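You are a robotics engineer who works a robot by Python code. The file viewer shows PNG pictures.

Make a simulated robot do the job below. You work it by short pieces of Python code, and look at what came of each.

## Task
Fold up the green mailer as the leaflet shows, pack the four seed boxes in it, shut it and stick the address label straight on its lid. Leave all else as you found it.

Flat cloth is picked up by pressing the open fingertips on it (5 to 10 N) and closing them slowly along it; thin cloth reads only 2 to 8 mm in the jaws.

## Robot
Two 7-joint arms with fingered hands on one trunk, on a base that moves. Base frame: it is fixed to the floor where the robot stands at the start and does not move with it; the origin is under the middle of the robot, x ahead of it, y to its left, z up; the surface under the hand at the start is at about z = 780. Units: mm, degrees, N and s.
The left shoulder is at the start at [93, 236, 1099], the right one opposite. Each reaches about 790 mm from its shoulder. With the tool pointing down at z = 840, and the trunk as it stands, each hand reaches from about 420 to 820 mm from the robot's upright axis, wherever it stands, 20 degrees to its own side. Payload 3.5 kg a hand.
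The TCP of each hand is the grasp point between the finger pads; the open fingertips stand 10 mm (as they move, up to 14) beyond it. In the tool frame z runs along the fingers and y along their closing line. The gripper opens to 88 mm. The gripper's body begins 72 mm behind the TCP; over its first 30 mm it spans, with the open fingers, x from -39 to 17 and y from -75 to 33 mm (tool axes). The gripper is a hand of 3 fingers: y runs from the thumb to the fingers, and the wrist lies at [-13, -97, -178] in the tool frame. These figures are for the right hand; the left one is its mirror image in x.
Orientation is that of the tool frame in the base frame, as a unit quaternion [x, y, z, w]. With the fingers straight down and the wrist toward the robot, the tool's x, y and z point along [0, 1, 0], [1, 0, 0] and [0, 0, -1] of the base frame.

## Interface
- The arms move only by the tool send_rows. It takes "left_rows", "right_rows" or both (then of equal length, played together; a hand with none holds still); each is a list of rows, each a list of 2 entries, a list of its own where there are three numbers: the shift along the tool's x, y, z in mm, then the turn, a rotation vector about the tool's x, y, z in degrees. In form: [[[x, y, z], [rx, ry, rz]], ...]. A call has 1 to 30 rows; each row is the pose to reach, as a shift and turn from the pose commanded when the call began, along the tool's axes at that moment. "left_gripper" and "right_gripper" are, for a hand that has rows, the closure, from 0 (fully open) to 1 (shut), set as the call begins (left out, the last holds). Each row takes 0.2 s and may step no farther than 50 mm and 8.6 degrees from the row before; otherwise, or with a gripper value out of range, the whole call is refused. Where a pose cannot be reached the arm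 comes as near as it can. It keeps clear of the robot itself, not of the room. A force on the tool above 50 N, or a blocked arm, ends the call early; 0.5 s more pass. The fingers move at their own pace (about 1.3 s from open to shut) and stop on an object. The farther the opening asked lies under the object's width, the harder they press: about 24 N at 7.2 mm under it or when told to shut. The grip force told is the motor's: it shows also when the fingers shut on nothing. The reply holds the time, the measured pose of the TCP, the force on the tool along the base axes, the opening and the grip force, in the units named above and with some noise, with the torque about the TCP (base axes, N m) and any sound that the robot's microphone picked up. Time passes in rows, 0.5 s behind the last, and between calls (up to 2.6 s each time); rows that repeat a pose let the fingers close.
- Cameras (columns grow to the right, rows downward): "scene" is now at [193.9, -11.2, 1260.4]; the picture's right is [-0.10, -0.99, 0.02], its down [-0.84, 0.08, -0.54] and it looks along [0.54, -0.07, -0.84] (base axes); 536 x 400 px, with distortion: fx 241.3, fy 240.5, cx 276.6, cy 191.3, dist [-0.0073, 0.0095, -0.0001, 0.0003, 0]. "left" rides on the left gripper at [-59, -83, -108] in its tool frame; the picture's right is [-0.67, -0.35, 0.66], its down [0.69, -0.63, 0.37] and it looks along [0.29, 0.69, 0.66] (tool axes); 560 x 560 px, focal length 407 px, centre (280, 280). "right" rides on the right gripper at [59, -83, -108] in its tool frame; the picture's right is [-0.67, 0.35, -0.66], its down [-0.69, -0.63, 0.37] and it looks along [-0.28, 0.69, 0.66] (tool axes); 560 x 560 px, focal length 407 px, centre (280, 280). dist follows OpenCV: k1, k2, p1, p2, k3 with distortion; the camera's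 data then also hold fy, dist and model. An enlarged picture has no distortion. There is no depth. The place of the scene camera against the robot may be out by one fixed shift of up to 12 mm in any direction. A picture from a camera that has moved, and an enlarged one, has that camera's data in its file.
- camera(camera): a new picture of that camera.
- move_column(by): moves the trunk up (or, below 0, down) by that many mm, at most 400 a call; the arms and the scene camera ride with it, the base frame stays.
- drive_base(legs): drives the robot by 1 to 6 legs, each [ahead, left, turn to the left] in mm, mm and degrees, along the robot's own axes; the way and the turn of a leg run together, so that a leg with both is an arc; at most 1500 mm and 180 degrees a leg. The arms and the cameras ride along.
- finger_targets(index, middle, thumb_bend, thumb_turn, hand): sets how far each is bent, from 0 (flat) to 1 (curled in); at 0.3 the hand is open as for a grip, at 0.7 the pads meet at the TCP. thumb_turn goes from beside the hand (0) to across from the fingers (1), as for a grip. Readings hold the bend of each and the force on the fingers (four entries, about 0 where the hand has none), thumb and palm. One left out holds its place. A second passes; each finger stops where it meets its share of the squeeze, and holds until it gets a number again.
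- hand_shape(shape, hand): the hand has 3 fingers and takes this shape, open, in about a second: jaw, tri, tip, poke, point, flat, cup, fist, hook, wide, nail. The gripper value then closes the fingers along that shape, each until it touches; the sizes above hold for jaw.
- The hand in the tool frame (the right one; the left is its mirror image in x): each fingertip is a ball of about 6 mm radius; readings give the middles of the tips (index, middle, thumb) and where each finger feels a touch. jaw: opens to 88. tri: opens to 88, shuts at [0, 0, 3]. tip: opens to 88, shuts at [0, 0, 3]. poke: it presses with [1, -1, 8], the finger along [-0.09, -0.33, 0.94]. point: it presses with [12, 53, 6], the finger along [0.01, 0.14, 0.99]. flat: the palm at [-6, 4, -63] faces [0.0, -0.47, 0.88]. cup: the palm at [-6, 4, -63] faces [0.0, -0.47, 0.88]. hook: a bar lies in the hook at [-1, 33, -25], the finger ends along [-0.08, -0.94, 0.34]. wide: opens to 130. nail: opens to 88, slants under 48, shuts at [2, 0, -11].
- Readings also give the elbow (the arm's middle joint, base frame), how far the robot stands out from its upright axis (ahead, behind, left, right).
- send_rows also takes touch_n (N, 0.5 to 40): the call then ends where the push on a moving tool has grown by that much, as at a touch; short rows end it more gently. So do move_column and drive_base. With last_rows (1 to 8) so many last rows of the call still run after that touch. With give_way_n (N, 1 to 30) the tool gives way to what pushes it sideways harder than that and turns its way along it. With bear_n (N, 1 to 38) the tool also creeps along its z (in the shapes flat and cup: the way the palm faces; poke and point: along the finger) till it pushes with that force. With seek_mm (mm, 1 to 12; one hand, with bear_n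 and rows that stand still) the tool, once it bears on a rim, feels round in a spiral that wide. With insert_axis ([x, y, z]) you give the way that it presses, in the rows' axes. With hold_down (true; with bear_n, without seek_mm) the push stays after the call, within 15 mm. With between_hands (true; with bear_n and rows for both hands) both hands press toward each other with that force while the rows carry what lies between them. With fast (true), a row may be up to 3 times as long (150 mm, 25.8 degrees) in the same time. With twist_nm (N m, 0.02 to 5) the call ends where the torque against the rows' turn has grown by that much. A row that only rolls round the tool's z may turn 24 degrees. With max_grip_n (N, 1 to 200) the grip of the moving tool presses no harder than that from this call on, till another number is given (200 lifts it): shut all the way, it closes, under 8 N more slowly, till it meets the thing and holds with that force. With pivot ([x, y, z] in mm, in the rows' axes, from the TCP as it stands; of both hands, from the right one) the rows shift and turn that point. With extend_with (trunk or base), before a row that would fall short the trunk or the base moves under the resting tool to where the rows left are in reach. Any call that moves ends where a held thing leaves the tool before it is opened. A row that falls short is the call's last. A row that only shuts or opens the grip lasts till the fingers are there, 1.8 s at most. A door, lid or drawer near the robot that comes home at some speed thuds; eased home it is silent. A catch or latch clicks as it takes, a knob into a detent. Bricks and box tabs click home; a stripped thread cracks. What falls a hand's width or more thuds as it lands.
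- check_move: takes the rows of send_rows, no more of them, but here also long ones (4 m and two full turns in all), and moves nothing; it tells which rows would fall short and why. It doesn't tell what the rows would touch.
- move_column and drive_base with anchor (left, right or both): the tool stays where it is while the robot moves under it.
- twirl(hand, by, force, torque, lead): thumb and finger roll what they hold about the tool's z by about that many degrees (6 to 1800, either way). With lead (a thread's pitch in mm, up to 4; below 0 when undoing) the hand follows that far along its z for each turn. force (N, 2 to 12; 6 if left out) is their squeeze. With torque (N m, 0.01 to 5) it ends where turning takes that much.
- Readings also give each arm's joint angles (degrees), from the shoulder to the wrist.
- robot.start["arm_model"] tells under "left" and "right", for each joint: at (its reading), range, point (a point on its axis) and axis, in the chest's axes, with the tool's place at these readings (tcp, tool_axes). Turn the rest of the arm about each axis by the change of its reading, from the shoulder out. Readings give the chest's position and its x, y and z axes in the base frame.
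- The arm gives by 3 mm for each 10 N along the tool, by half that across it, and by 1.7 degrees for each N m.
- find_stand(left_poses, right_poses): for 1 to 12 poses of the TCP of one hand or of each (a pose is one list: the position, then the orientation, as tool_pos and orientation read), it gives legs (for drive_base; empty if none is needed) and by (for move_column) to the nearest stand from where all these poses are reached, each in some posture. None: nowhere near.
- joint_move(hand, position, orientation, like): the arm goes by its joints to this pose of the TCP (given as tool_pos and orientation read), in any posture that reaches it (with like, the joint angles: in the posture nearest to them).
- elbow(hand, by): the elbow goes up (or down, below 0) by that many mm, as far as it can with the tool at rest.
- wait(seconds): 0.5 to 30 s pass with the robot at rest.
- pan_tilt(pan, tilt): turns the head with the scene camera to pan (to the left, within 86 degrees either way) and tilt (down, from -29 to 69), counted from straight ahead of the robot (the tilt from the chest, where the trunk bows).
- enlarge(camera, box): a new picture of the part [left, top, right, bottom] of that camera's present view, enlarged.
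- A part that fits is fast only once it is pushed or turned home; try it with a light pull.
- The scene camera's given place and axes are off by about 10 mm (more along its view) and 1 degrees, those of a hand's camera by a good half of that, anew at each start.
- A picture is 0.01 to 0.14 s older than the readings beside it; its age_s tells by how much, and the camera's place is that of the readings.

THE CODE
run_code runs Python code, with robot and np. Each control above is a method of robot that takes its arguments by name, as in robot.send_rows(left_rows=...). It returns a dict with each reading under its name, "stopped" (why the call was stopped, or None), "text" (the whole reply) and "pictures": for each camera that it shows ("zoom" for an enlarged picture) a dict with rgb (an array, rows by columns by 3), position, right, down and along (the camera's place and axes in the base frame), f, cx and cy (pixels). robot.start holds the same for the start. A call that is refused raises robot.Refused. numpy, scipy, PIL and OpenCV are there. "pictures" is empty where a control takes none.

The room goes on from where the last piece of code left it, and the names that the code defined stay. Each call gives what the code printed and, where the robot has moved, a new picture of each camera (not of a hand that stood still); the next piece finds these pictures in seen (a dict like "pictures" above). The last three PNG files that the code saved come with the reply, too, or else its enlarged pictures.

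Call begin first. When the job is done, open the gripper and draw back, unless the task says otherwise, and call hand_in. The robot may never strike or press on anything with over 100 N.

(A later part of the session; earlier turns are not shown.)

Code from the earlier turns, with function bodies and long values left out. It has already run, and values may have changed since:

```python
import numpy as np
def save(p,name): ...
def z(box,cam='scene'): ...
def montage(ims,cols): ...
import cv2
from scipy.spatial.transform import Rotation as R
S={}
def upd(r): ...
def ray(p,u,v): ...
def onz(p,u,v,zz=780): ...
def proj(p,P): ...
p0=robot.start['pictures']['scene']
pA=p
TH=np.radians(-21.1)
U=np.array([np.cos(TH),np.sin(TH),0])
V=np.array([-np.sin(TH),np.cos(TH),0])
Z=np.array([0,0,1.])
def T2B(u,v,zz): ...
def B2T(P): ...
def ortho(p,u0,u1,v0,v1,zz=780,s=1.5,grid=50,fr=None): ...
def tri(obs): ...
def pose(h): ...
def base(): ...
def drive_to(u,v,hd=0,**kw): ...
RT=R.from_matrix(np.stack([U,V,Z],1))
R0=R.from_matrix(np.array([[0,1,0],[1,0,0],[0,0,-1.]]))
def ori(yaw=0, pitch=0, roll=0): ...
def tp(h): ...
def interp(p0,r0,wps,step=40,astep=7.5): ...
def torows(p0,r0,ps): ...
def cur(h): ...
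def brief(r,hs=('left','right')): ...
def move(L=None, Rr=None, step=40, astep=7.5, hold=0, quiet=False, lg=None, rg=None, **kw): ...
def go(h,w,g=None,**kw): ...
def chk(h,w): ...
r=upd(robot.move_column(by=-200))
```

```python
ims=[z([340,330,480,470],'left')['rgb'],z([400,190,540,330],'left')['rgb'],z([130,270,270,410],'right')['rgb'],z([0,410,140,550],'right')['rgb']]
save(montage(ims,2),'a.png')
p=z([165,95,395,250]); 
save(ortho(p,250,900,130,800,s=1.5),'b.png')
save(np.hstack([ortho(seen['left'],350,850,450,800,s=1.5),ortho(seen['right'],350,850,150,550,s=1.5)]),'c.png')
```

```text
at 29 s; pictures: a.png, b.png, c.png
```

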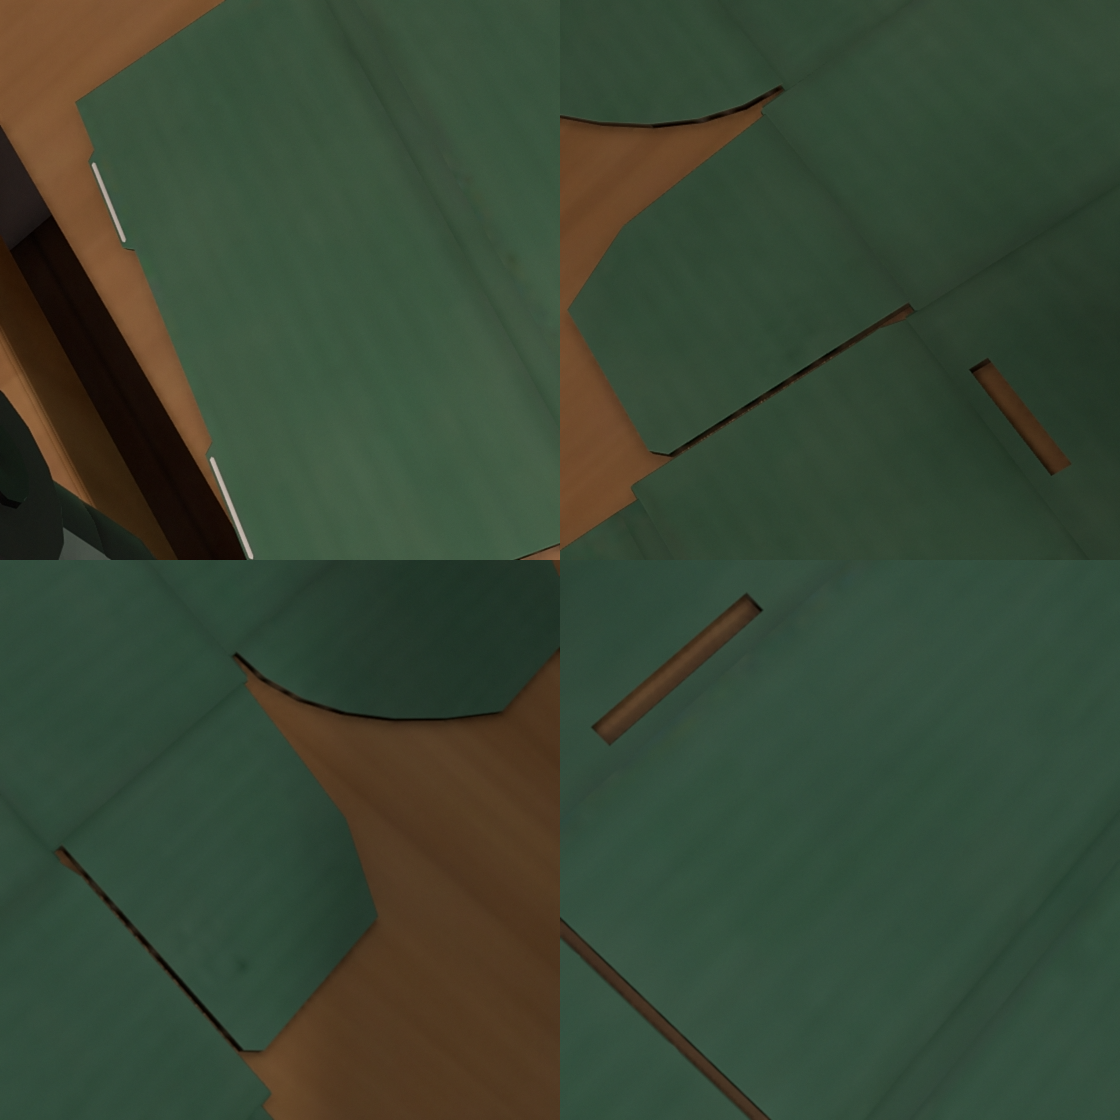

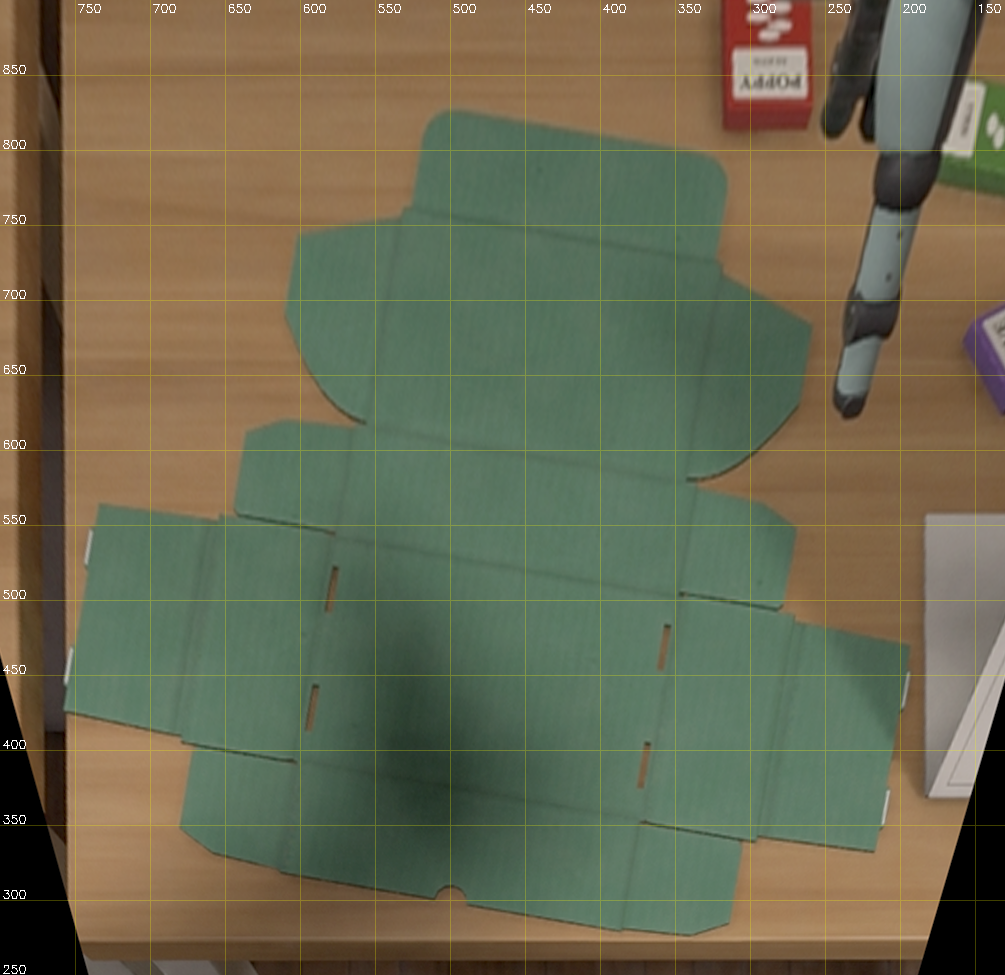

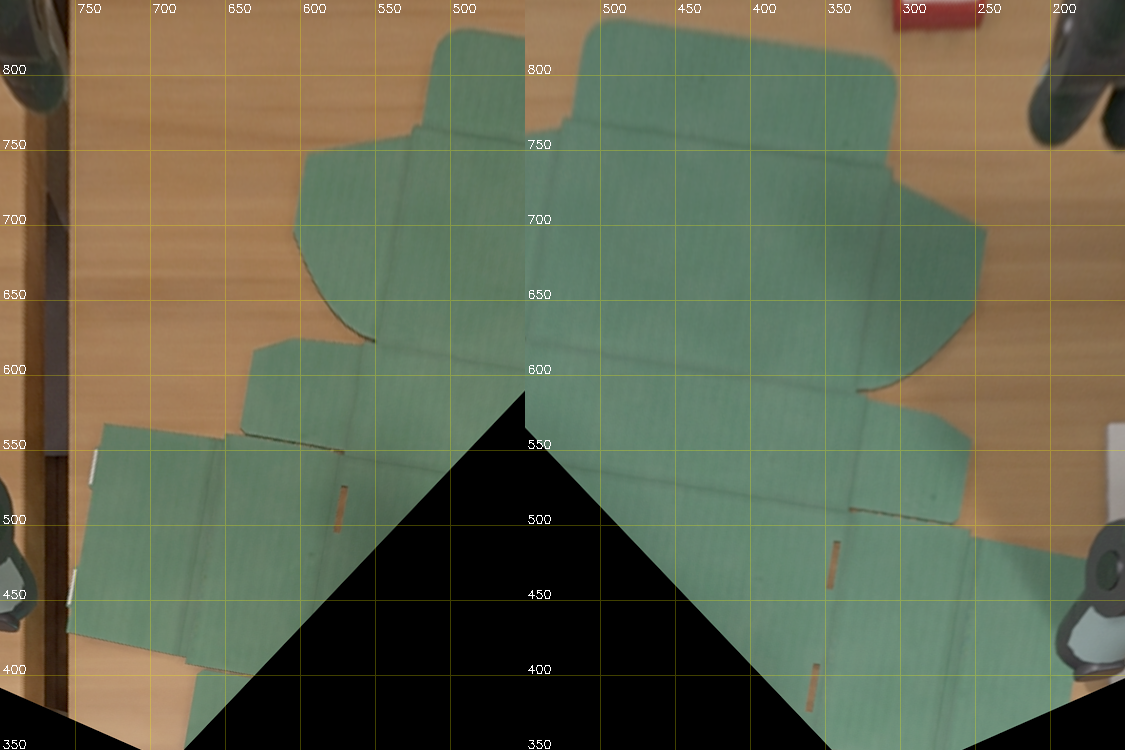

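```python
AM=robot.start['arm_model']
def fk(h,q=None):
    m=AM[h]; q=np.array(S[h+'_joint angles'] if q is None else q)
    pts=[np.array(x,float) for x in m['point']]+[np.array(m['tcp'],float)]
    ax=[np.array(x,float) for x in m['axis']]
    for i in range(7):
        Q=R.from_rotvec(ax[i]/np.linalg.norm(ax[i])*np.radians(q[i]-m['at'][i]))
        for j in range(i+1,8):
            pts[j]=pts[i]+Q.apply(pts[j]-pts[i])
            if j<7: ax[j]=Q.apply(ax[j])
    C=np.array(S['chest axes']); c=np.array(S['chest position'])
    return np.array([B2T(c+p@C) for p in pts])
print(fk('right').round()); print(fk('left').round())
views=[]
def grab(cams=('left','right')):
    for c in cams:
        p=robot.camera(camera=c)['pictures'][c]; views.append((c,p))
views+= [('scene',p),('scene',pA),('left',seen['left']),('right',seen['right'])]
seq=[(((330,650,980),ori(0)),((330,350,980),ori(0))),
     (((420,680,930),ori(-35)),((400,330,950),ori(35))),
     (((380,640,1050),ori(-20,-20)),((380,340,1060),ori(20,-20))),
     (((560,620,1000),ori(-60,-10)),((520,360,1050),ori(50,-10))),
     (((330,600,920),ori(15,-10)),((330,380,920),ori(-10,-10))),
     (((420,660,1000),ori(0)),((400,340,1000),ori(0)))]
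for a,b in seq:
    r=move(L=a,Rr=b,hold=2); grab(); print(fk('right')[3:7].round().tolist())
    if r['stopped']: break
save(montage([cv2.resize(v[1]['rgb'],(280,280)) for v in views[2:]],4),'a.png')
```

```text
[[-100.  301. 1145.]
 [ -78.  241. 1167.]
 [ -12.  186. 1195.]
 [ 161.   79. 1259.]
 [ 222.  153. 1254.]
 [ 296.  331. 1227.]
 [ 330.  331. 1184.]
 [ 394.  343. 1050.]]
[[-100.  647. 1145.]
 [ -77.  709. 1160.]
 [ -15.  773. 1167.]
 [ 152.  904. 1190.]
 [ 221.  841. 1210.]
 [ 316.  674. 1243.]
 [ 350.  674. 1199.]
 [ 414.  662. 1066.]]
left p [328.  649.8 979.9] z [ 0.  0. -1.] y [ 1. -0.  0.] F [-0.6  1.   0.1] gap 87.5 ff [0.0, 0.0, 0.0, 0.0, 0.0, 0.0] elb [ 127.  932. 1161.]
right p [327.2 350.4 981.2] z [ 0.  0. -1.] y [ 1. -0.  0.] F [-0.   0.3 -0.4] gap 87.6 ff [0.0, 0.0, 0.1, 0.1, 0.1, 0.0] elb [ 162.   69. 1236.]
   left_mean force : [-0.06, -0.16, -0.18]
   right_mean force : [-0.11, 0.06, -0.07]
   left joints allow a turn about the tool's z of : [140.0, -50.0]
   right joints allow a turn about the tool's z of : [320.0, -50.0]
[[160.0, 69.0, 1238.0], [201.0, 153.0, 1215.0], [225.0, 338.0, 1161.0], [259.0, 338.0, 1118.0]]
left p [422.  676.8 930.4] z [-0.  0. -1.] y [ 0.82 -0.57 -0.  ] F [ 0.4 -0.4  0.6] gap 87.5 ff [0.0, 0.0, 0.1, 0.1, 0.1, 0.0] elb [ 129.  925. 1116.]
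right p [402.6 327.  947.4] z [-0.01  0.   -1.  ] y [ 0.82  0.57 -0.  ] F [-0.7  0.2  1. ] gap 87.6 ff [0.0, 0.0, 0.1, 0.1, 0.0, 0.0] elb [ 152.   46. 1201.]
   left_mean force : [0.47, -0.13, -0.07]
   right_mean force : [0.06, -0.11, -0.04]
   left joints allow a turn about the tool's z of : [110.0, -100.0]
   right joints allow a turn about the tool's z of : [360.0, 0.0]
[[152.0, 47.0, 1203.0], [225.0, 106.0, 1182.0], [327.0, 263.0, 1130.0], [354.0, 282.0, 1086.0]]
left p [ 380.7  644.8 1051.5] z [-0.32  0.11 -0.94] y [ 0.88 -0.33 -0.34] F [ 0.7 -1.  -0.5] gap 87.5 ff [0.0, 0.0, 0.0, 0.1, 0.0, 0.1] elb [ 163.  883. 1214.]
right p [ 378.1  342.4 1065.3] z [-0.32 -0.12 -0.94] y [ 0.88  0.33 -0.34] F [-0.5  0.  -0.7] gap 87.5 ff [0.0, 0.0, 0.0, 0.0, 0.1, 0.1] elb [ 164.  100. 1285.]
   left_mean force : [0.03, 0.01, 0.03]
   right_mean force : [-0.3, -0.36, 0.08]
   left joints allow a turn about the tool's z of : [70.0, -100.0]
   right joints allow a turn about the tool's z of : [120.0, 0.0]
[[164.0, 101.0, 1283.0], [239.0, 161.0, 1286.0], [349.0, 320.0, 1269.0], [364.0, 326.0, 1217.0]]
left p [ 413.4  641.7 1041.9] z [-0.29  0.13 -0.95] y [ 0.85 -0.43 -0.32] F [-0.3  0.3 -0.2] gap 87.5 ff [0.0, 0.1, 0.0, 0.1, 0.1, 0.1] elb [ 176.  866. 1196.]
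right p [ 397.9  344.4 1062.7] z [-0.3  -0.13 -0.95] y [ 0.86  0.38 -0.32] F [-0.2 -0.2  0.4] gap 87.5 ff [0.0, 0.0, 0.0, 0.0, 0.0, 0.0] elb [ 165.  118. 1305.]
   right hand out of reach, approached as far as the arm can : row 1 (row 1: joint 7 at its end (1 is at the shoulder); short by 11.0 mm and 2.0 degrees)
   left joints allow a turn about the tool's z of : [70.0, -110.0]
   right joints allow a turn about the tool's z of : [120.0, 0.0]
[[164.0, 119.0, 1304.0], [243.0, 173.0, 1301.0], [367.0, 319.0, 1266.0], [382.0, 326.0, 1213.0]]
left p [328.1 599.1 920.4] z [-0.16 -0.05 -0.99] y [ 0.95  0.25 -0.17] F [ 0.   0.8 -0.4] gap 87.5 ff [0.0, 0.0, 0.0, 0.1, 0.1, 0.1] elb [ 181.  867. 1170.]
right p [328.9 380.  915.1] z [-0.16  0.03 -0.99] y [ 0.97 -0.17 -0.17] F [-0.3 -1.2 -0.2] gap 87.5 ff [0.0, 0.1, 0.0, 0.1, 0.0, 0.0] elb [ 188.  150. 1270.]
   left_mean force : [0.01, -0.08, -0.2]
   right_mean force : [0.01, -0.16, -0.11]
   left joints allow a turn about the tool's z of : [150.0, -80.0]
   right joints allow a turn about the tool's z of : [290.0, -50.0]
[[192.0, 152.0, 1271.0], [232.0, 225.0, 1222.0], [258.0, 381.0, 1109.0], [283.0, 376.0, 1060.0]]
left p [421.2 661.4 998.9] z [-0. -0. -1.] y [ 1.    0.01 -0.  ] F [ 0.1  0.3 -0.4] gap 87.5 ff [0.0, 0.0, 0.0, 0.1, 0.0, 0.0] elb [ 150.  905. 1187.]
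right p [ 400.4  337.  1003.1] z [-0.01  0.   -1.  ] y [ 1.   -0.   -0.01] F [-0.2 -0.8  0.7] gap 87.5 ff [0.1, 0.0, 0.0, 0.0, 0.1, 0.0] elb [ 157.  103. 1301.]
   left_mean force : [0.48, -0.47, 0.35]
   right_mean force : [0.35, -0.07, -0.04]
   left joints allow a turn about the tool's z of : [130.0, -100.0]
   right joints allow a turn about the tool's z of : [310.0, -40.0]
[[156.0, 107.0, 1303.0], [220.0, 172.0, 1272.0], [300.0, 325.0, 1183.0], [333.0, 325.0, 1139.0]]
at 40 s; pictures: scene, right, left, a.png
```

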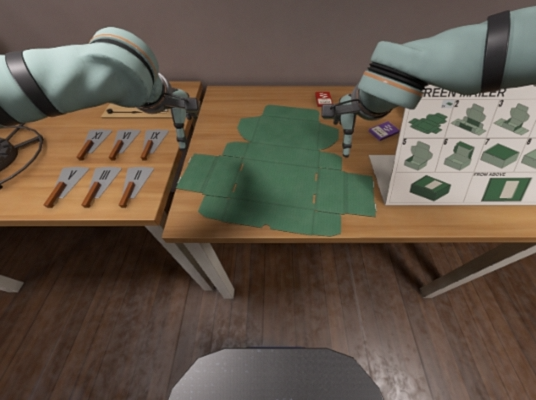

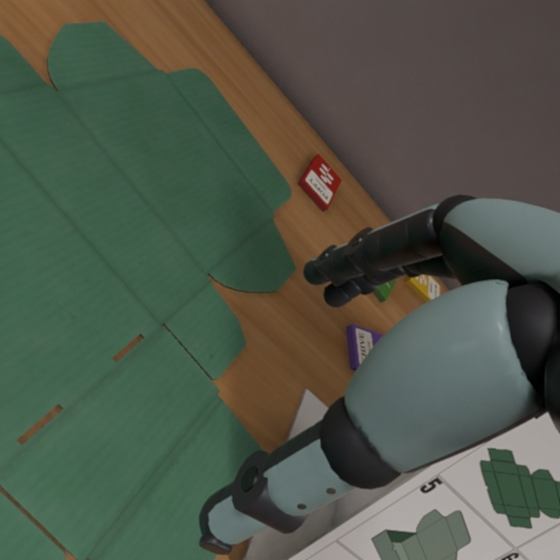

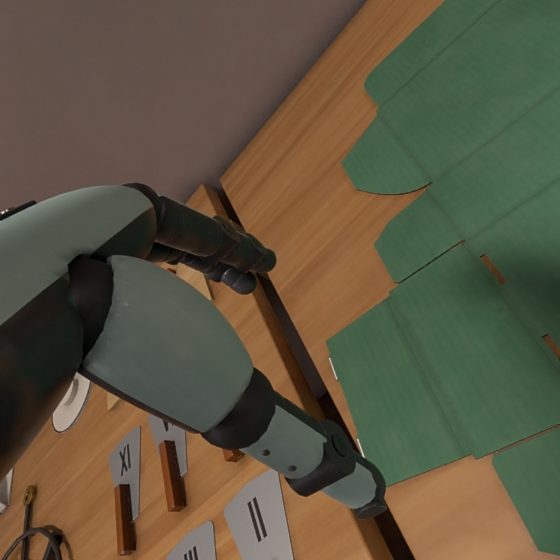

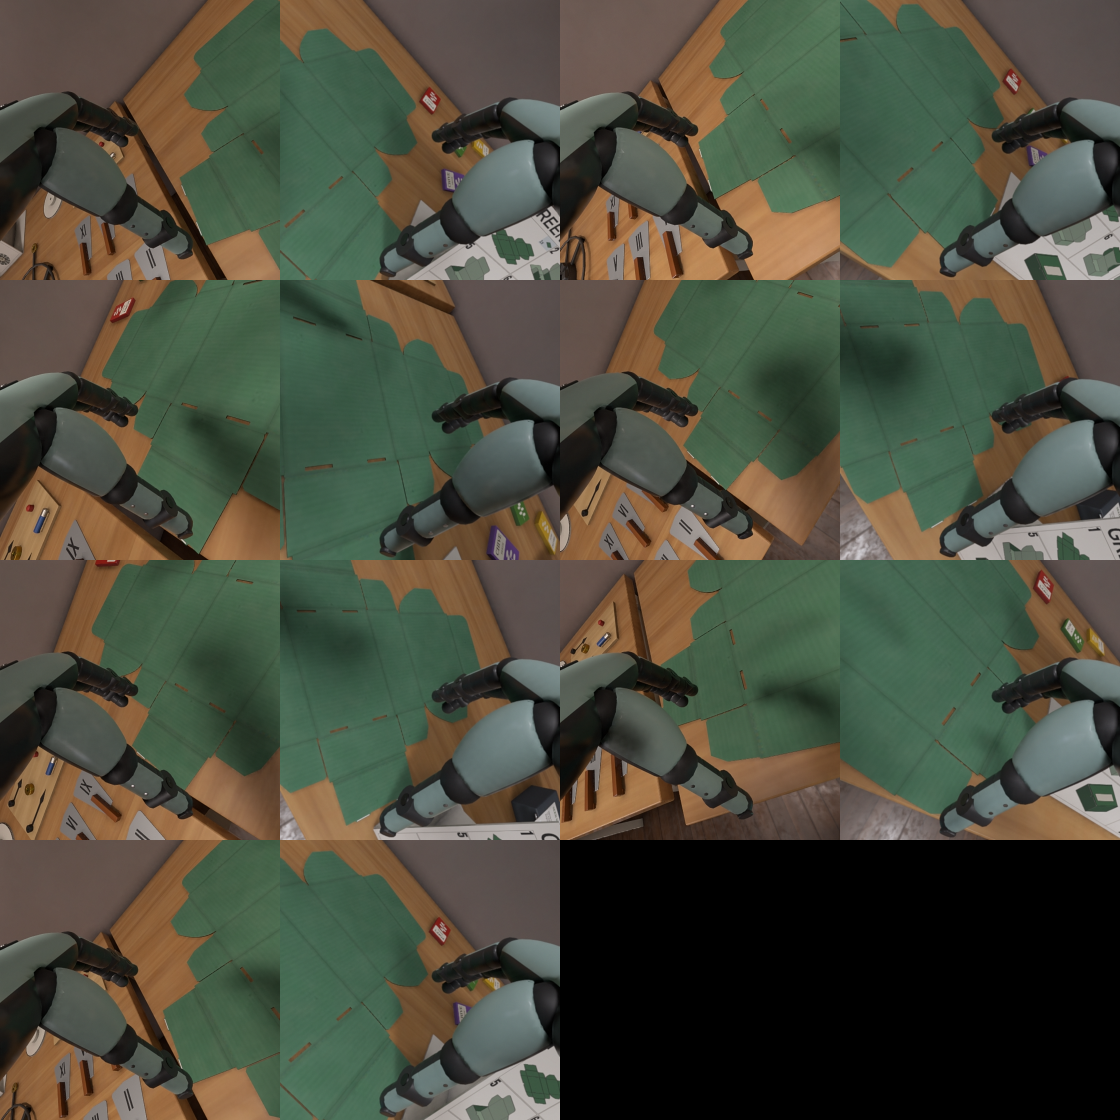

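```python
from scipy.optimize import least_squares
def green(rgb):
    f=rgb.astype(np.float32)+4
    return np.clip((f[...,1]-f[...,0])/(f[...,1]+f[...,0]),-0.2,0.2)
def handmask(c):
    m=np.ones((560,560),np.uint8)*255
    poly=np.array([(560,185),(450,185),(340,228),(292,262),(320,315),(385,310),(320,400),(310,425),(195,500),(190,560),(240,560),(350,500),(560,425)])
    if c=='left': poly=np.array([(0,205),(120,172),(170,185),(285,240),(285,275),(250,305),(215,300),(285,380),(395,475),(392,525),(340,525),(290,495),(200,440),(80,385),(0,500)])
    cv2.fillPoly(m,[poly],0); return m
def orthoraw(p,img,u0,u1,v0,v1,zz,s):
    us=np.arange(u1,u0,-1/s); vs=np.arange(v1,v0,-1/s); UU,VV=np.meshgrid(us,vs,indexing='ij')
    P=UU.reshape(-1,1)*U+VV.reshape(-1,1)*V+zz*Z
    q=proj(p,P).astype(np.float32)
    return cv2.remap(img,q[:,0].reshape(UU.shape),q[:,1].reshape(UU.shape),cv2.INTER_LINEAR)
# landmarks in the reference ortho (views[0]), px at s=1.5
LMpx=[(99,504),(65,710),(180,828),(213,852),(450,886),(692,935),(729,923),(874,851),(909,645),(795,528),(765,503),(811,324),(720,268),(405,211),(299,235),(246,432),(332,588),(312,708),(664,647),(644,765),(362,424),(692,481),(432,116),(720,162),(235,514),(188,745),(745,840),(785,612)]
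LM=np.array([(900-y/1.5,800-x/1.5) for x,y in LMpx])
s=2.;B=(230,900,130,810)
ref=orthoraw(views[0][1],green(views[0][1]['rgb']),*B,780,s)
obs=[]
for k,(c,p) in enumerate(views):
    g=orthoraw(p,green(p['rgb']),*B,780,s)
    m=orthoraw(p,handmask(c) if c!='scene' else np.ones(p['rgb'].shape[:2],np.uint8)*255,*B,780,s)
    for j,(u,v) in enumerate(LM):
        y,x=int(round((B[1]-u)*s)),int(round((B[3]-v)*s)); w=36 if 16<=j<20 else 26; sr=44
        if 16<=j<20: w=40
        T=ref[y-w:y+w+1,x-w:x+w+1]; 
        if y-w-sr<0 or x-w-sr<0: continue
        I=g[y-w-sr:y+w+sr+1,x-w-sr:x+w+sr+1]
        cc=cv2.matchTemplate(I,T,cv2.TM_CCOEFF_NORMED); _,mx,_,(ix,iy)=cv2.minMaxLoc(cc)
        if mx<0.88 or ix in(0,cc.shape[1]-1) or iy in (0,cc.shape[0]-1): continue
        yy,xx=y-sr+iy,x-sr+ix
        if m[yy-w:yy+w+1,xx-w:xx+w+1].min()<250: continue
        P=T2B(B[1]-yy/s,B[3]-xx/s,780); obs.append((k,j,*proj(p,P)[0]))
print(len(obs),np.bincount([o[0] for o in obs]))
CAL={c:np.zeros(6) for c in('scene','left','right')}
def cal(p,c,x=None):
    x=CAL[c] if x is None else x
    M=np.stack([p['right'],p['down'],p['along']],1); 
    Uu,_,Vt=np.linalg.svd(M); M=Uu@Vt
    M2=M@R.from_rotvec(np.radians(x[3:])).as_matrix()
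    q=dict(p); q['position']=np.array(p['position'])+M@x[:3]; q['right'],q['down'],q['along']=M2.T
    return q
names=['scene','left','right']
ob=np.array(obs)
def res(x,pr=False):
    L=x[19:].reshape(-1,2); out=[]
    for k,(c,p) in enumerate(views):
        o=ob[ob[:,0]==k]
        if not len(o): continue
        q=cal(p,c,x[names.index(c)*6:names.index(c)*6+6]); jj=o[:,1].astype(int)
        P=L[jj,0:1]*U+L[jj,1:2]*V+x[18]*Z
        e=(proj(q,P)-o[:,2:]); out.append(e.ravel())
        if pr: print(k,c,len(o),e.mean(0).round(1),np.abs(e).max().round(1))
    out.append(x[:18]/np.tile([4,4,4,.5,.5,.5],3)*np.r_[[.5]*6,[1]*12]); out.append(((L-LM)/100).ravel())
    return np.concatenate(out)
sol=least_squares(res,np.r_[np.zeros(18),780,LM.ravel()],loss='soft_l1'); x=sol.x; res(x,True)
print(x[:18].reshape(3,6).round(2),x[18]); L=x[19:].reshape(-1,2); print(L.round(1).tolist())
```

```text
204 [28 28 10 12 11 12  7 10 10 16 12 15  7  6  9 11]
0 scene 28 [-0.2 -0.1] 3.8
1 scene 28 [0.1 0.1] 1.4
2 left 10 [-0.2  0.5] 1.0
3 right 12 [0.  0.1] 0.6
4 left 11 [ 0.8 -1.2] 2.2
5 right 12 [ 1.5 -0. ] 1.9
6 left 7 [ 0.1 -0.2] 1.3
7 right 10 [0.5 0.3] 1.2
8 left 10 [-0.2  0.9] 1.5
9 right 16 [-0.2  0.4] 1.2
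10 left 12 [0. 0.] 1.1
11 right 15 [-0.4 -1.1] 1.5
12 left 7 [ 0.2 -0.5] 1.5
13 right 6 [0.2 0.2] 0.7
14 left 9 [-0.7  0.2] 1.5
15 right 11 [-0.6  0.1] 1.3
[[  0.55  -8.56 -14.52  -0.47   0.1   -0.4 ]
 [  1.66   2.7   -2.02  -0.18  -0.9   -0.08]
 [ -5.13  -0.33   5.19   0.53  -0.46   0.42]] 780.6193026675805
[[567.1, 737.5], [427.3, 759.4], [348.2, 683.0], [332.3, 660.6], [310.5, 498.5], [278.1, 332.8], [286.2, 307.5], [336.3, 208.6], [476.2, 190.4], [554.8, 264.1], [571.1, 284.4], [692.7, 255.1], [730.1, 317.5], [766.4, 530.9], [749.8, 602.6], [616.6, 638.4], [511.7, 579.3], [430.7, 593.1], [473.6, 353.4], [393.6, 366.3], [623.0, 559.8], [586.4, 334.9], [830.2, 512.8], [800.7, 317.4], [561.5, 646.0], [404.9, 677.1], [342.9, 297.0], [498.4, 270.4]]
at 40 s; pictures: none, as the robot has not moved
```

```python
for i,c in enumerate(names): CAL[c]=x[i*6:i*6+6].copy()
def cam(c='scene'): return cal(robot.camera(camera=c)['pictures'][c],c)
def zz_(box,c='scene'): return cal(z(box,c),c)
BX={'c':np.array([452.4,473.0]),'a':-9.43}
def M2T(a,b,zz):
    t=np.radians(BX['a']); return np.array([BX['c'][0]+a*np.cos(t)-b*np.sin(t),BX['c'][1]+a*np.sin(t)+b*np.cos(t),zz])
def T2M(P):
    t=np.radians(BX['a']); d=np.array(P[:2])-BX['c']; return np.array([d[0]*np.cos(t)+d[1]*np.sin(t),-d[0]*np.sin(t)+d[1]*np.cos(t),P[2]])
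def M2B(a,b,zz): return T2B(*M2T(a,b,zz))
def enh(im):
    g=cv2.cvtColor(im,cv2.COLOR_RGB2LAB); g[...,0]=cv2.createCLAHE(4,(6,6)).apply(g[...,0]); return cv2.cvtColor(g,cv2.COLOR_LAB2RGB)
save(enh(ortho(cal(views[10][1],'left'),-170,180,0,300,zz=780.6,s=3,grid=20,fr=M2B)),'a.png')
save(enh(ortho(cal(views[9][1],'right'),-170,180,-300,0,zz=780.6,s=3,grid=20,fr=M2B)),'b.png')
save(enh(ortho(cal(views[-1][1],'right'),60,400,-200,200,zz=780.6,s=2.6,grid=20,fr=M2B)),'c.png')
print([T2M([*l,0])[:2].round(1).tolist() for l in L])
```

```text
[[69.8, 279.7], [-71.7, 278.4], [-137.2, 190.1], [-149.2, 165.4], [-144.1, 1.9], [-149.0, -166.8], [-136.8, -190.5], [-71.2, -279.9], [69.7, -274.9], [135.2, -189.3], [148.0, -166.6], [272.7, -175.5], [299.5, -107.9], [300.3, 108.6], [272.1, 176.6], [134.9, 190.1], [41.1, 114.6], [-41.1, 114.9], [40.5, -114.5], [-40.5, -114.9], [154.1, 113.5], [154.8, -114.3], [366.2, 101.1], [369.1, -96.4], [79.3, 188.6], [-80.3, 193.5], [-79.2, -191.6], [78.5, -192.3]]
at 40 s; pictures: a.png, b.png, c.png
```

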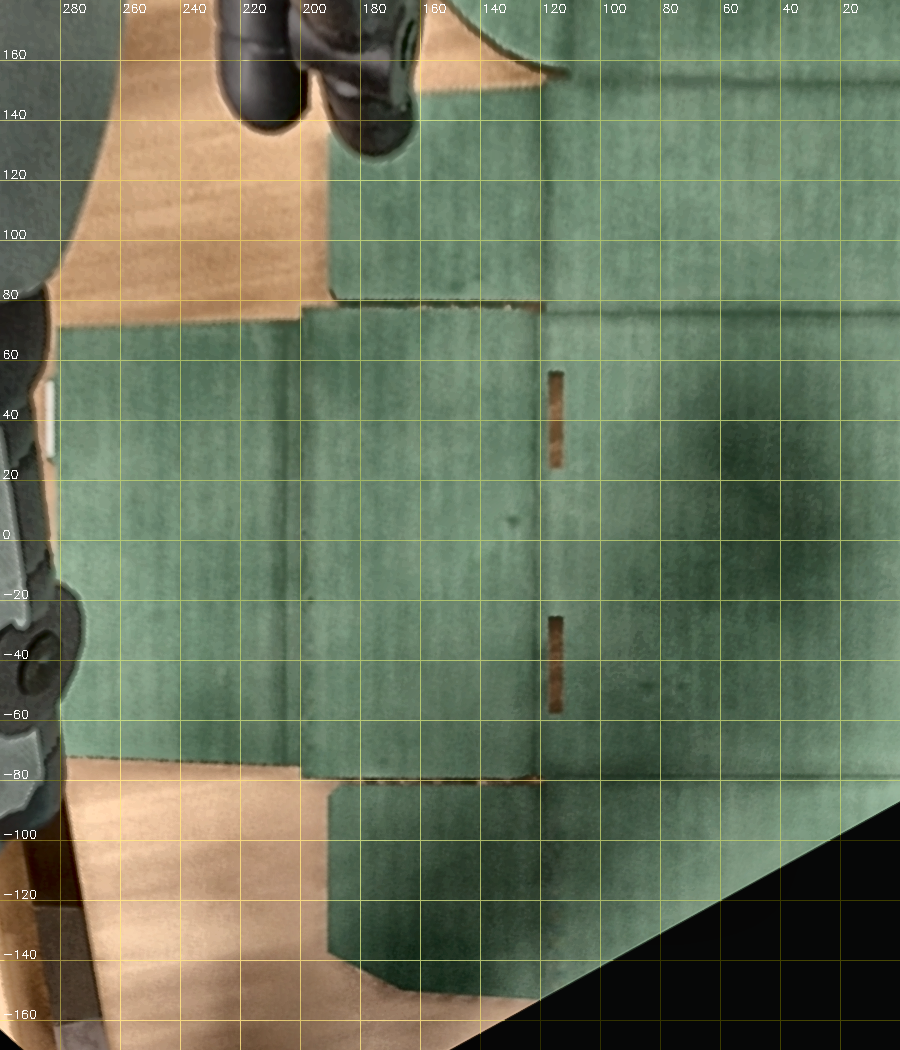

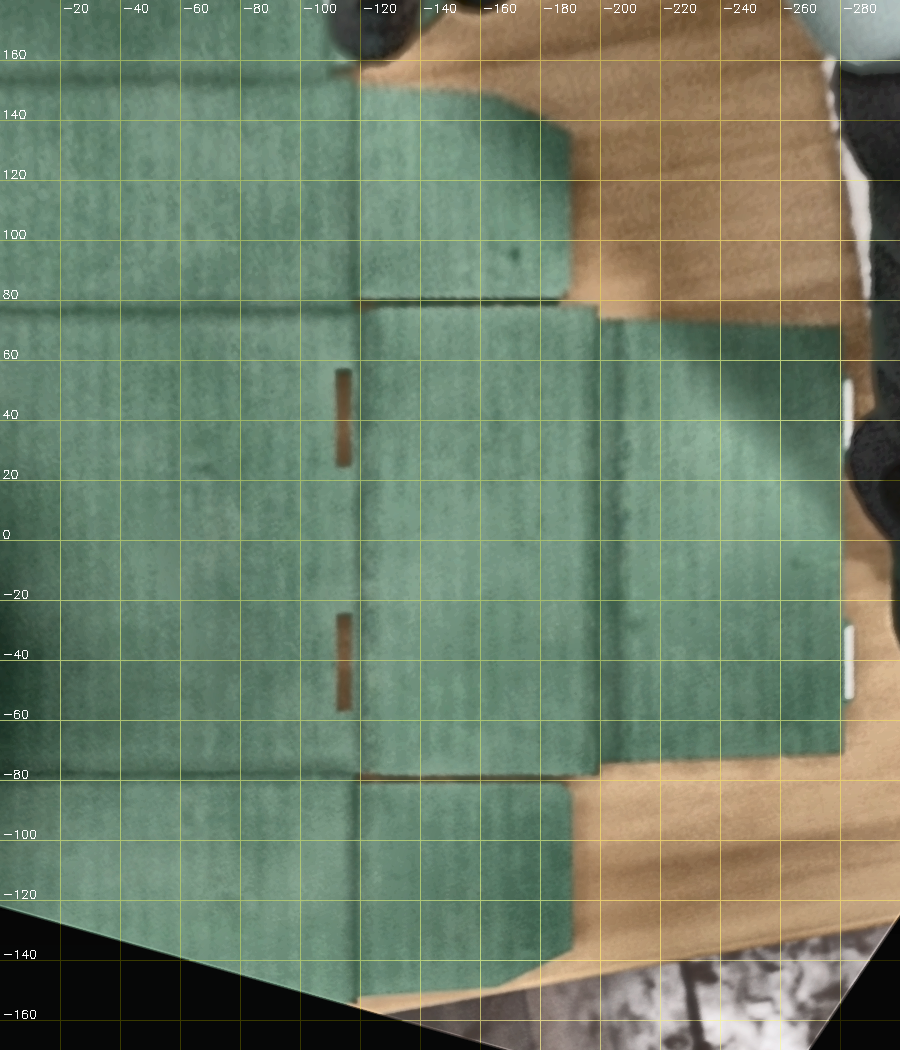

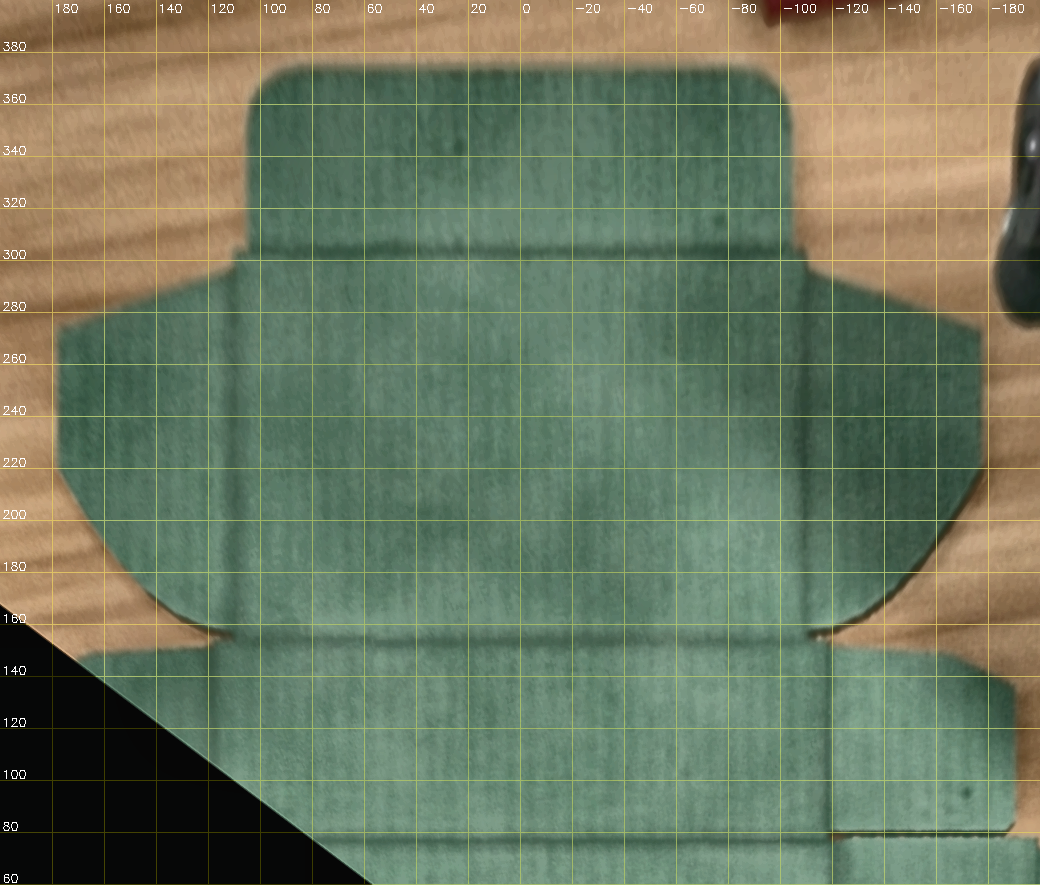

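```python
def grip(h,g,n=3,**kw):
    r=upd(robot.send_rows(**{h+'_rows':[[[0,0,0],[0,0,0]]]*n,h+'_gripper':g},**kw)); return r
r=go('left',((440,560,1000),ori(-90)),hold=2)
ims=[]
def zoomat(P,w=60,c='scene',base=None):
    p=base or cam(c); u,v=proj(p,T2B(*P))[0]; H,W=p['rgb'].shape[:2]
    hh=w*H/W
    u=min(max(u,w),W-w); v=min(max(v,hh),H-hh)
    return zz_([int(u-w),int(v-hh),int(u+w),int(v+hh)],c)
upd(robot.hand_shape(shape='nail',hand='left'))
for g in (0.0,0.5,0.75,1.0):
    r=grip('left',g,6,max_grip_n=5); print(g,S['left_finger_gap'],S['left_fingertips'],S['left_bend'])
    ims.append(zoomat(tp('left')[0]+[0,0,20],60)['rgb'])
save(montage(ims,2),'a.png')
r=grip('left',0.6,6)
save(z([190,200,370,380],'left'),'b.png')
```

```text
left p [ 437.5  556.2 1000.2] z [-0. -0. -1.] y [-0. -1.  0.] F [0.1 0.4 0.4] gap 87.5 ff [0.0, 0.0, 0.0, 0.0, 0.0, 0.0] elb [ 209.  808. 1135.]
   left_mean force : [0.16, 0.11, 0.1]
   right_mean force : [0.04, -0.02, -0.03]
   left joints allow a turn about the tool's z of : [40.0, -180.0]
0.0 87.6 [[0.4, 48.7, 1.3], [7.1, -3.3, -38.7], [0.1, -50.5, -0.1]] [0.3, 0.93, 0.33, 0.97]
0.5 43.5 [[0.8, 27.9, -10.5], [6.7, -2.8, -39.8], [-1.0, -27.7, -11.2]] [0.57, 0.93, 0.38, 1.0]
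0.75 22.3 [[-1.5, 16.4, -10.2], [6.7, -2.8, -39.8], [-1.8, -17.4, -12.2]] [0.71, 0.93, 0.5, 1.0]
1.0 0.3 [[-4.3, 2.2, -11.0], [6.7, -3.2, -48.6], [-2.4, -7.0, -12.2]] [0.76, 0.99, 0.53, 1.0]
at 56 s; pictures: scene, left, a.png, b.png
```

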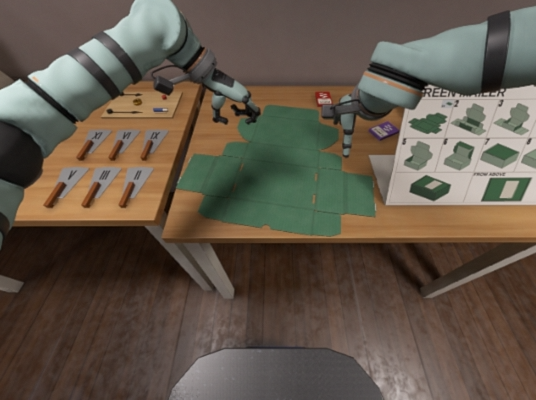

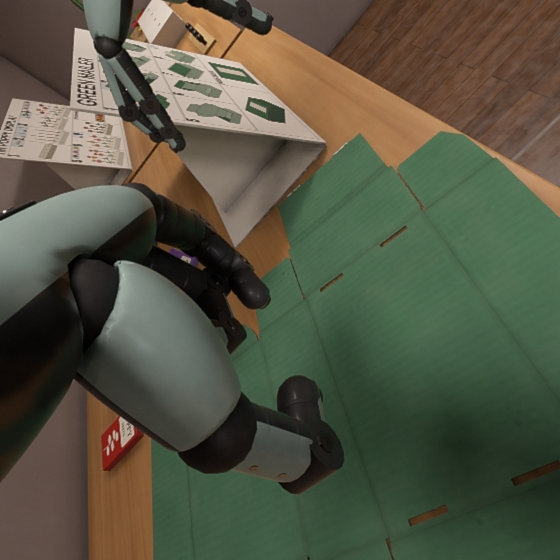

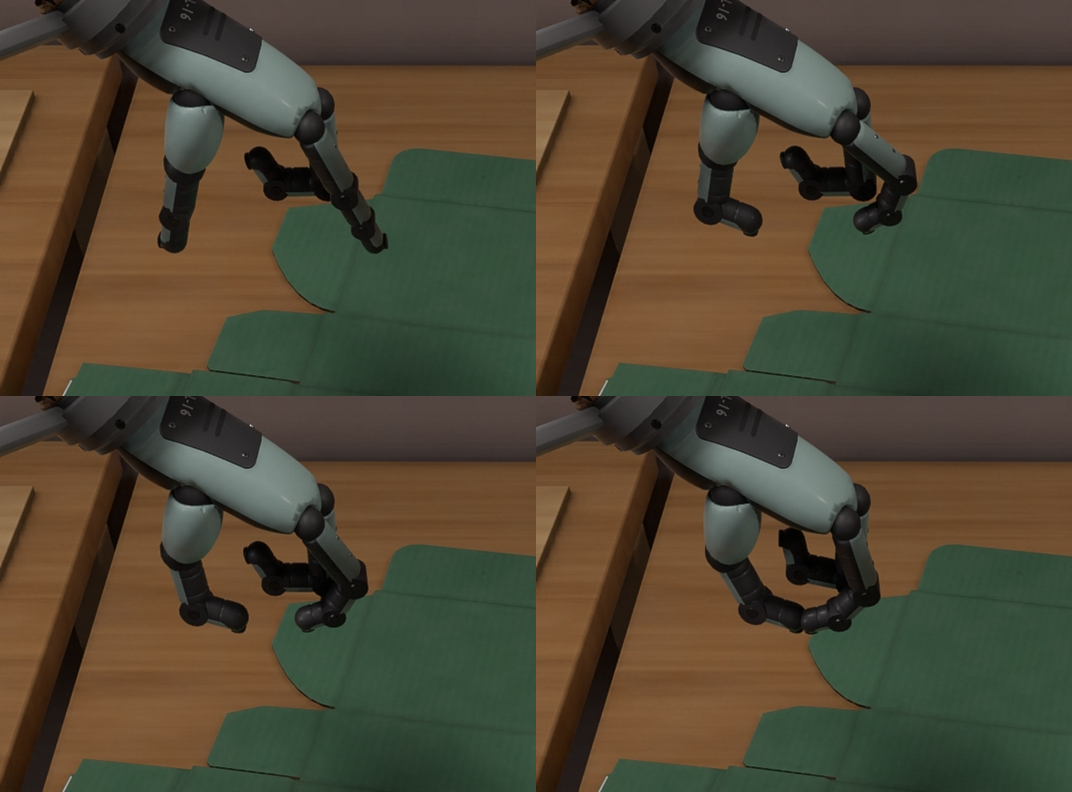

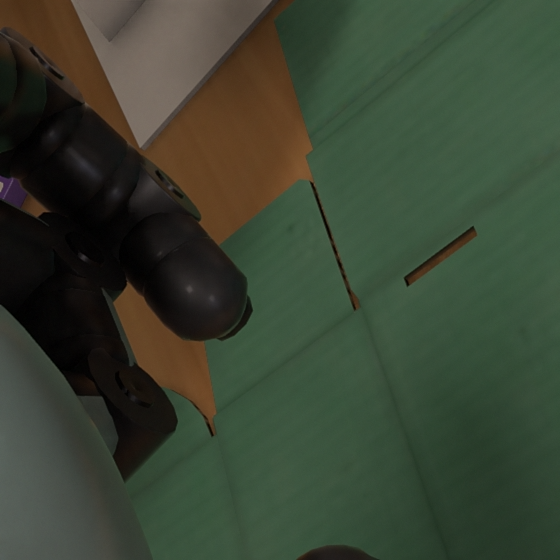

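```python
ims=[]
for sh,g in (('jaw',0),('jaw',0.7),('jaw',1),('poke',None),('point',None),('flat',None),('wide',None),('hook',None),('tip',1)):
    r=upd(robot.hand_shape(shape=sh,hand='left'))
    if g: r=grip('left',g,6,max_grip_n=5)
    print(sh,g,S['left_finger_gap'],S['left_fingertips'],S['left_bend'])
    ims.append(cv2.resize(zoomat(tp('left')[0]+[0,0,40],75)['rgb'],(402,297)))
save(montage(ims,3),'a.png')
r=upd(robot.hand_shape(shape='jaw',hand='left'))
```

```text
jaw 0 79.9 [[-5.2, 46.9, 3.2], [9.1, 45.6, 3.6], [-0.4, -49.3, 2.5]] [0.32, 0.34, 0.35, 0.98]
jaw 0.7 27.4 [[-4.7, 18.9, 2.8], [8.7, 18.6, 2.7], [0.0, -19.5, 1.8]] [0.58, 0.58, 0.57, 1.0]
jaw 1 0.0 [[-5.7, 0.3, 2.7], [8.9, 1.4, 3.1], [0.6, -6.1, 3.4]] [0.71, 0.72, 0.7, 1.0]
poke None 0.0 [[-0.5, 4.5, 3.7], [7.6, -1.9, -35.2], [-11.2, 2.3, -32.2]] [0.68, 0.89, 1.0, 0.91]
point None 0.0 [[-10.8, 51.3, 2.3], [8.1, -6.1, -45.4], [-16.0, 28.4, -21.7]] [0.28, 0.98, 0.94, 0.57]
flat None 0.0 [[-10.1, 78.2, -17.9], [8.6, 82.2, -9.9], [-34.3, 47.1, -38.6]] [0.01, 0.06, 0.33, 0.14]
wide None 107.7 [[-4.8, 69.9, -11.5], [9.1, 71.7, -10.7], [-9.4, -62.0, -6.0]] [0.12, 0.15, 0.0, 0.8]
hook None 40.2 [[-7.0, 27.7, -12.1], [9.2, 32.6, -7.7], [-40.6, 42.2, -36.7]] [0.57, 0.5, 0.74, 0.12]
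tip 1 0.3 [[-1.5, 2.8, 3.0], [8.3, -2.9, -47.1], [0.3, -6.0, 1.3]] [0.71, 0.99, 0.7, 1.0]
at 79 s; pictures: scene, left, a.png
```

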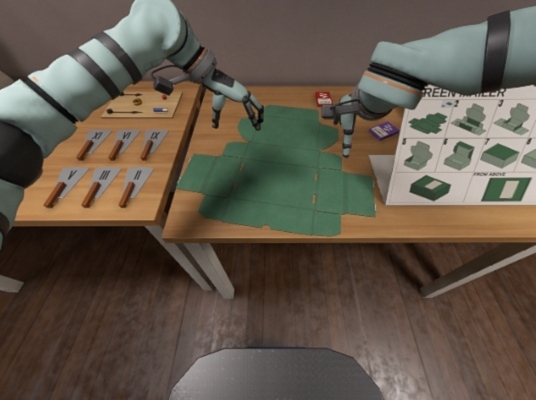

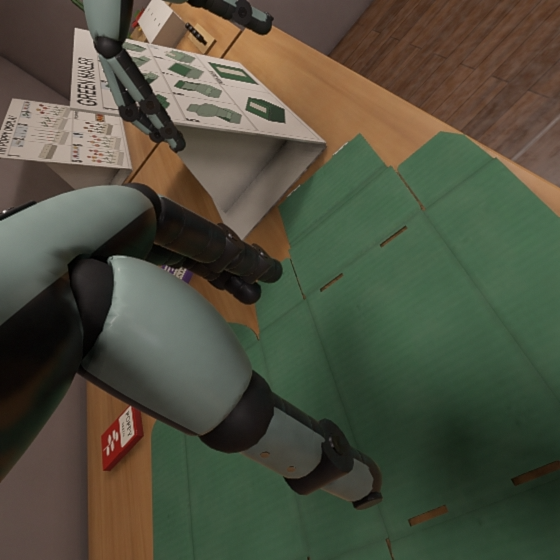

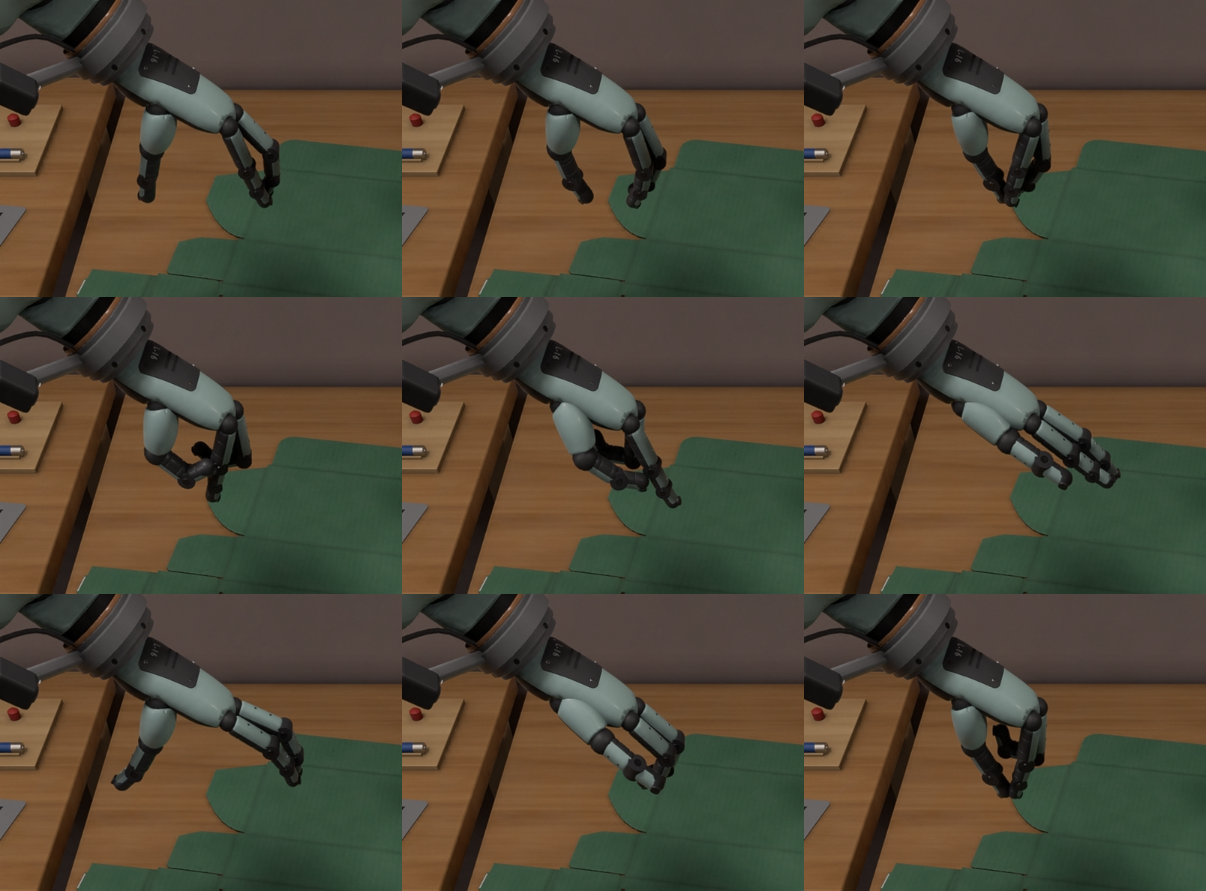

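```python
def mo(yaw=0,pitch=0,roll=0): return ori(yaw+BX['a'],pitch,roll)
def tips(h):
    p,r=tp(h); return p+r.apply(np.array(S[h+'_fingertips']))
def tipsM(h): return np.array([T2M(t) for t in tips(h)]).round(1)
upd(robot.hand_shape(shape='nail',hand='left'))
r=move(L=(M2T(-140,70,900),mo(0,8)),Rr=(M2T(20,-85,900),mo(30)),lg=0.5,rg=1.0,hold=2,max_grip_n=10)
r=upd(robot.move_column(by=-60)); brief(r)
r=go('right',(M2T(20,-85,810),mo(30)),hold=2)
r=go('right',(M2T(20,-85,780),mo(30)),step=2,touch_n=2.5); print(tipsM('right'),tipsM('left'))
```

```text
left p [325.8 566.3 900.1] z [ 0.14 -0.02 -0.99] y [ 0.98 -0.16  0.14] F [-0.2  0.2 -0.1] gap 44.1 ff [0.1, 0.0, 0.0, 0.0, 0.0, 0.0] elb [ 158.  885. 1073.]
right p [458.3 383.4 897.5] z [ 0.  0. -1.] y [0.94 0.35 0.  ] F [-0.6  0.8  0.2] gap 2.6 ff [0.0, 0.0, 0.1, 0.1, 0.0, 0.1] elb [ 206.  147. 1220.]
   left_mean force : [-0.27, -0.12, -0.2]
   right_mean force : [-0.19, -0.01, 0.06]
   left joints allow a turn about the tool's z of : [310.0, -40.0]
   right joints allow a turn about the tool's z of : [110.0, -10.0]
left p [325.3 566.8 839.7] z [ 0.14 -0.01 -0.99] y [ 0.98 -0.16  0.14] F [ 0.2  0.4 -0.7] gap 44.1 ff [0.1, 0.0, 0.0, 0.0, 0.0, 0.0] elb [146. 867. 917.]
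right p [459.9 388.7 842.2] z [ 0.  0. -1.] y [0.94 0.35 0.  ] F [-0.1  0.4 -1.1] gap 0.1 ff [0.0, 0.0, 0.0, 0.0, 0.0, 0.0] elb [ 223.  129. 1148.]
right p [460.2 384.  806.1] z [ 0.  0. -1.] y [0.94 0.35 0.  ] F [ 0.1 -0.3 -0.5] gap 0.1 ff [0.0, 0.1, 0.0, 0.1, 0.0, 0.0] elb [ 230.  131. 1127.]
   left_mean force : [0.27, 0.6, -0.13]
   right_mean force : [0.24, -0.34, 0.02]
   right joints allow a turn about the tool's z of : [120.0, -20.0]
right p [457.7 386.4 792.6] z [ 0.  0. -1.] y [0.94 0.35 0.  ] F [-0.6  0.6 -0.9] gap 0.1 ff [0.0, 0.0, 0.0, 0.0, 0.1, 0.0] elb [ 232.  132. 1117.]
STOPPED stopped in row 10 (right hand): the force on the tool changed by as much as was asked; the commanded pose now lies on the row's line, as far along as the tool got
   right joints allow a turn about the tool's z of : [120.0, -20.0]
   stopped in row 10 (right hand) : the force on the tool changed by as much as was asked; the commanded pose now lies on the row's line, as far along as the tool got
[[ 17.6 -78.6 789.5]
 [ 24.  -91.7 790. ]
 [ 17.1 -86.8 791.6]] [[-114.    69.8  853.6]
 [-148.6   78.2  879. ]
 [-170.9   70.6  846.8]]
at 88 s; pictures: scene, right, left
```

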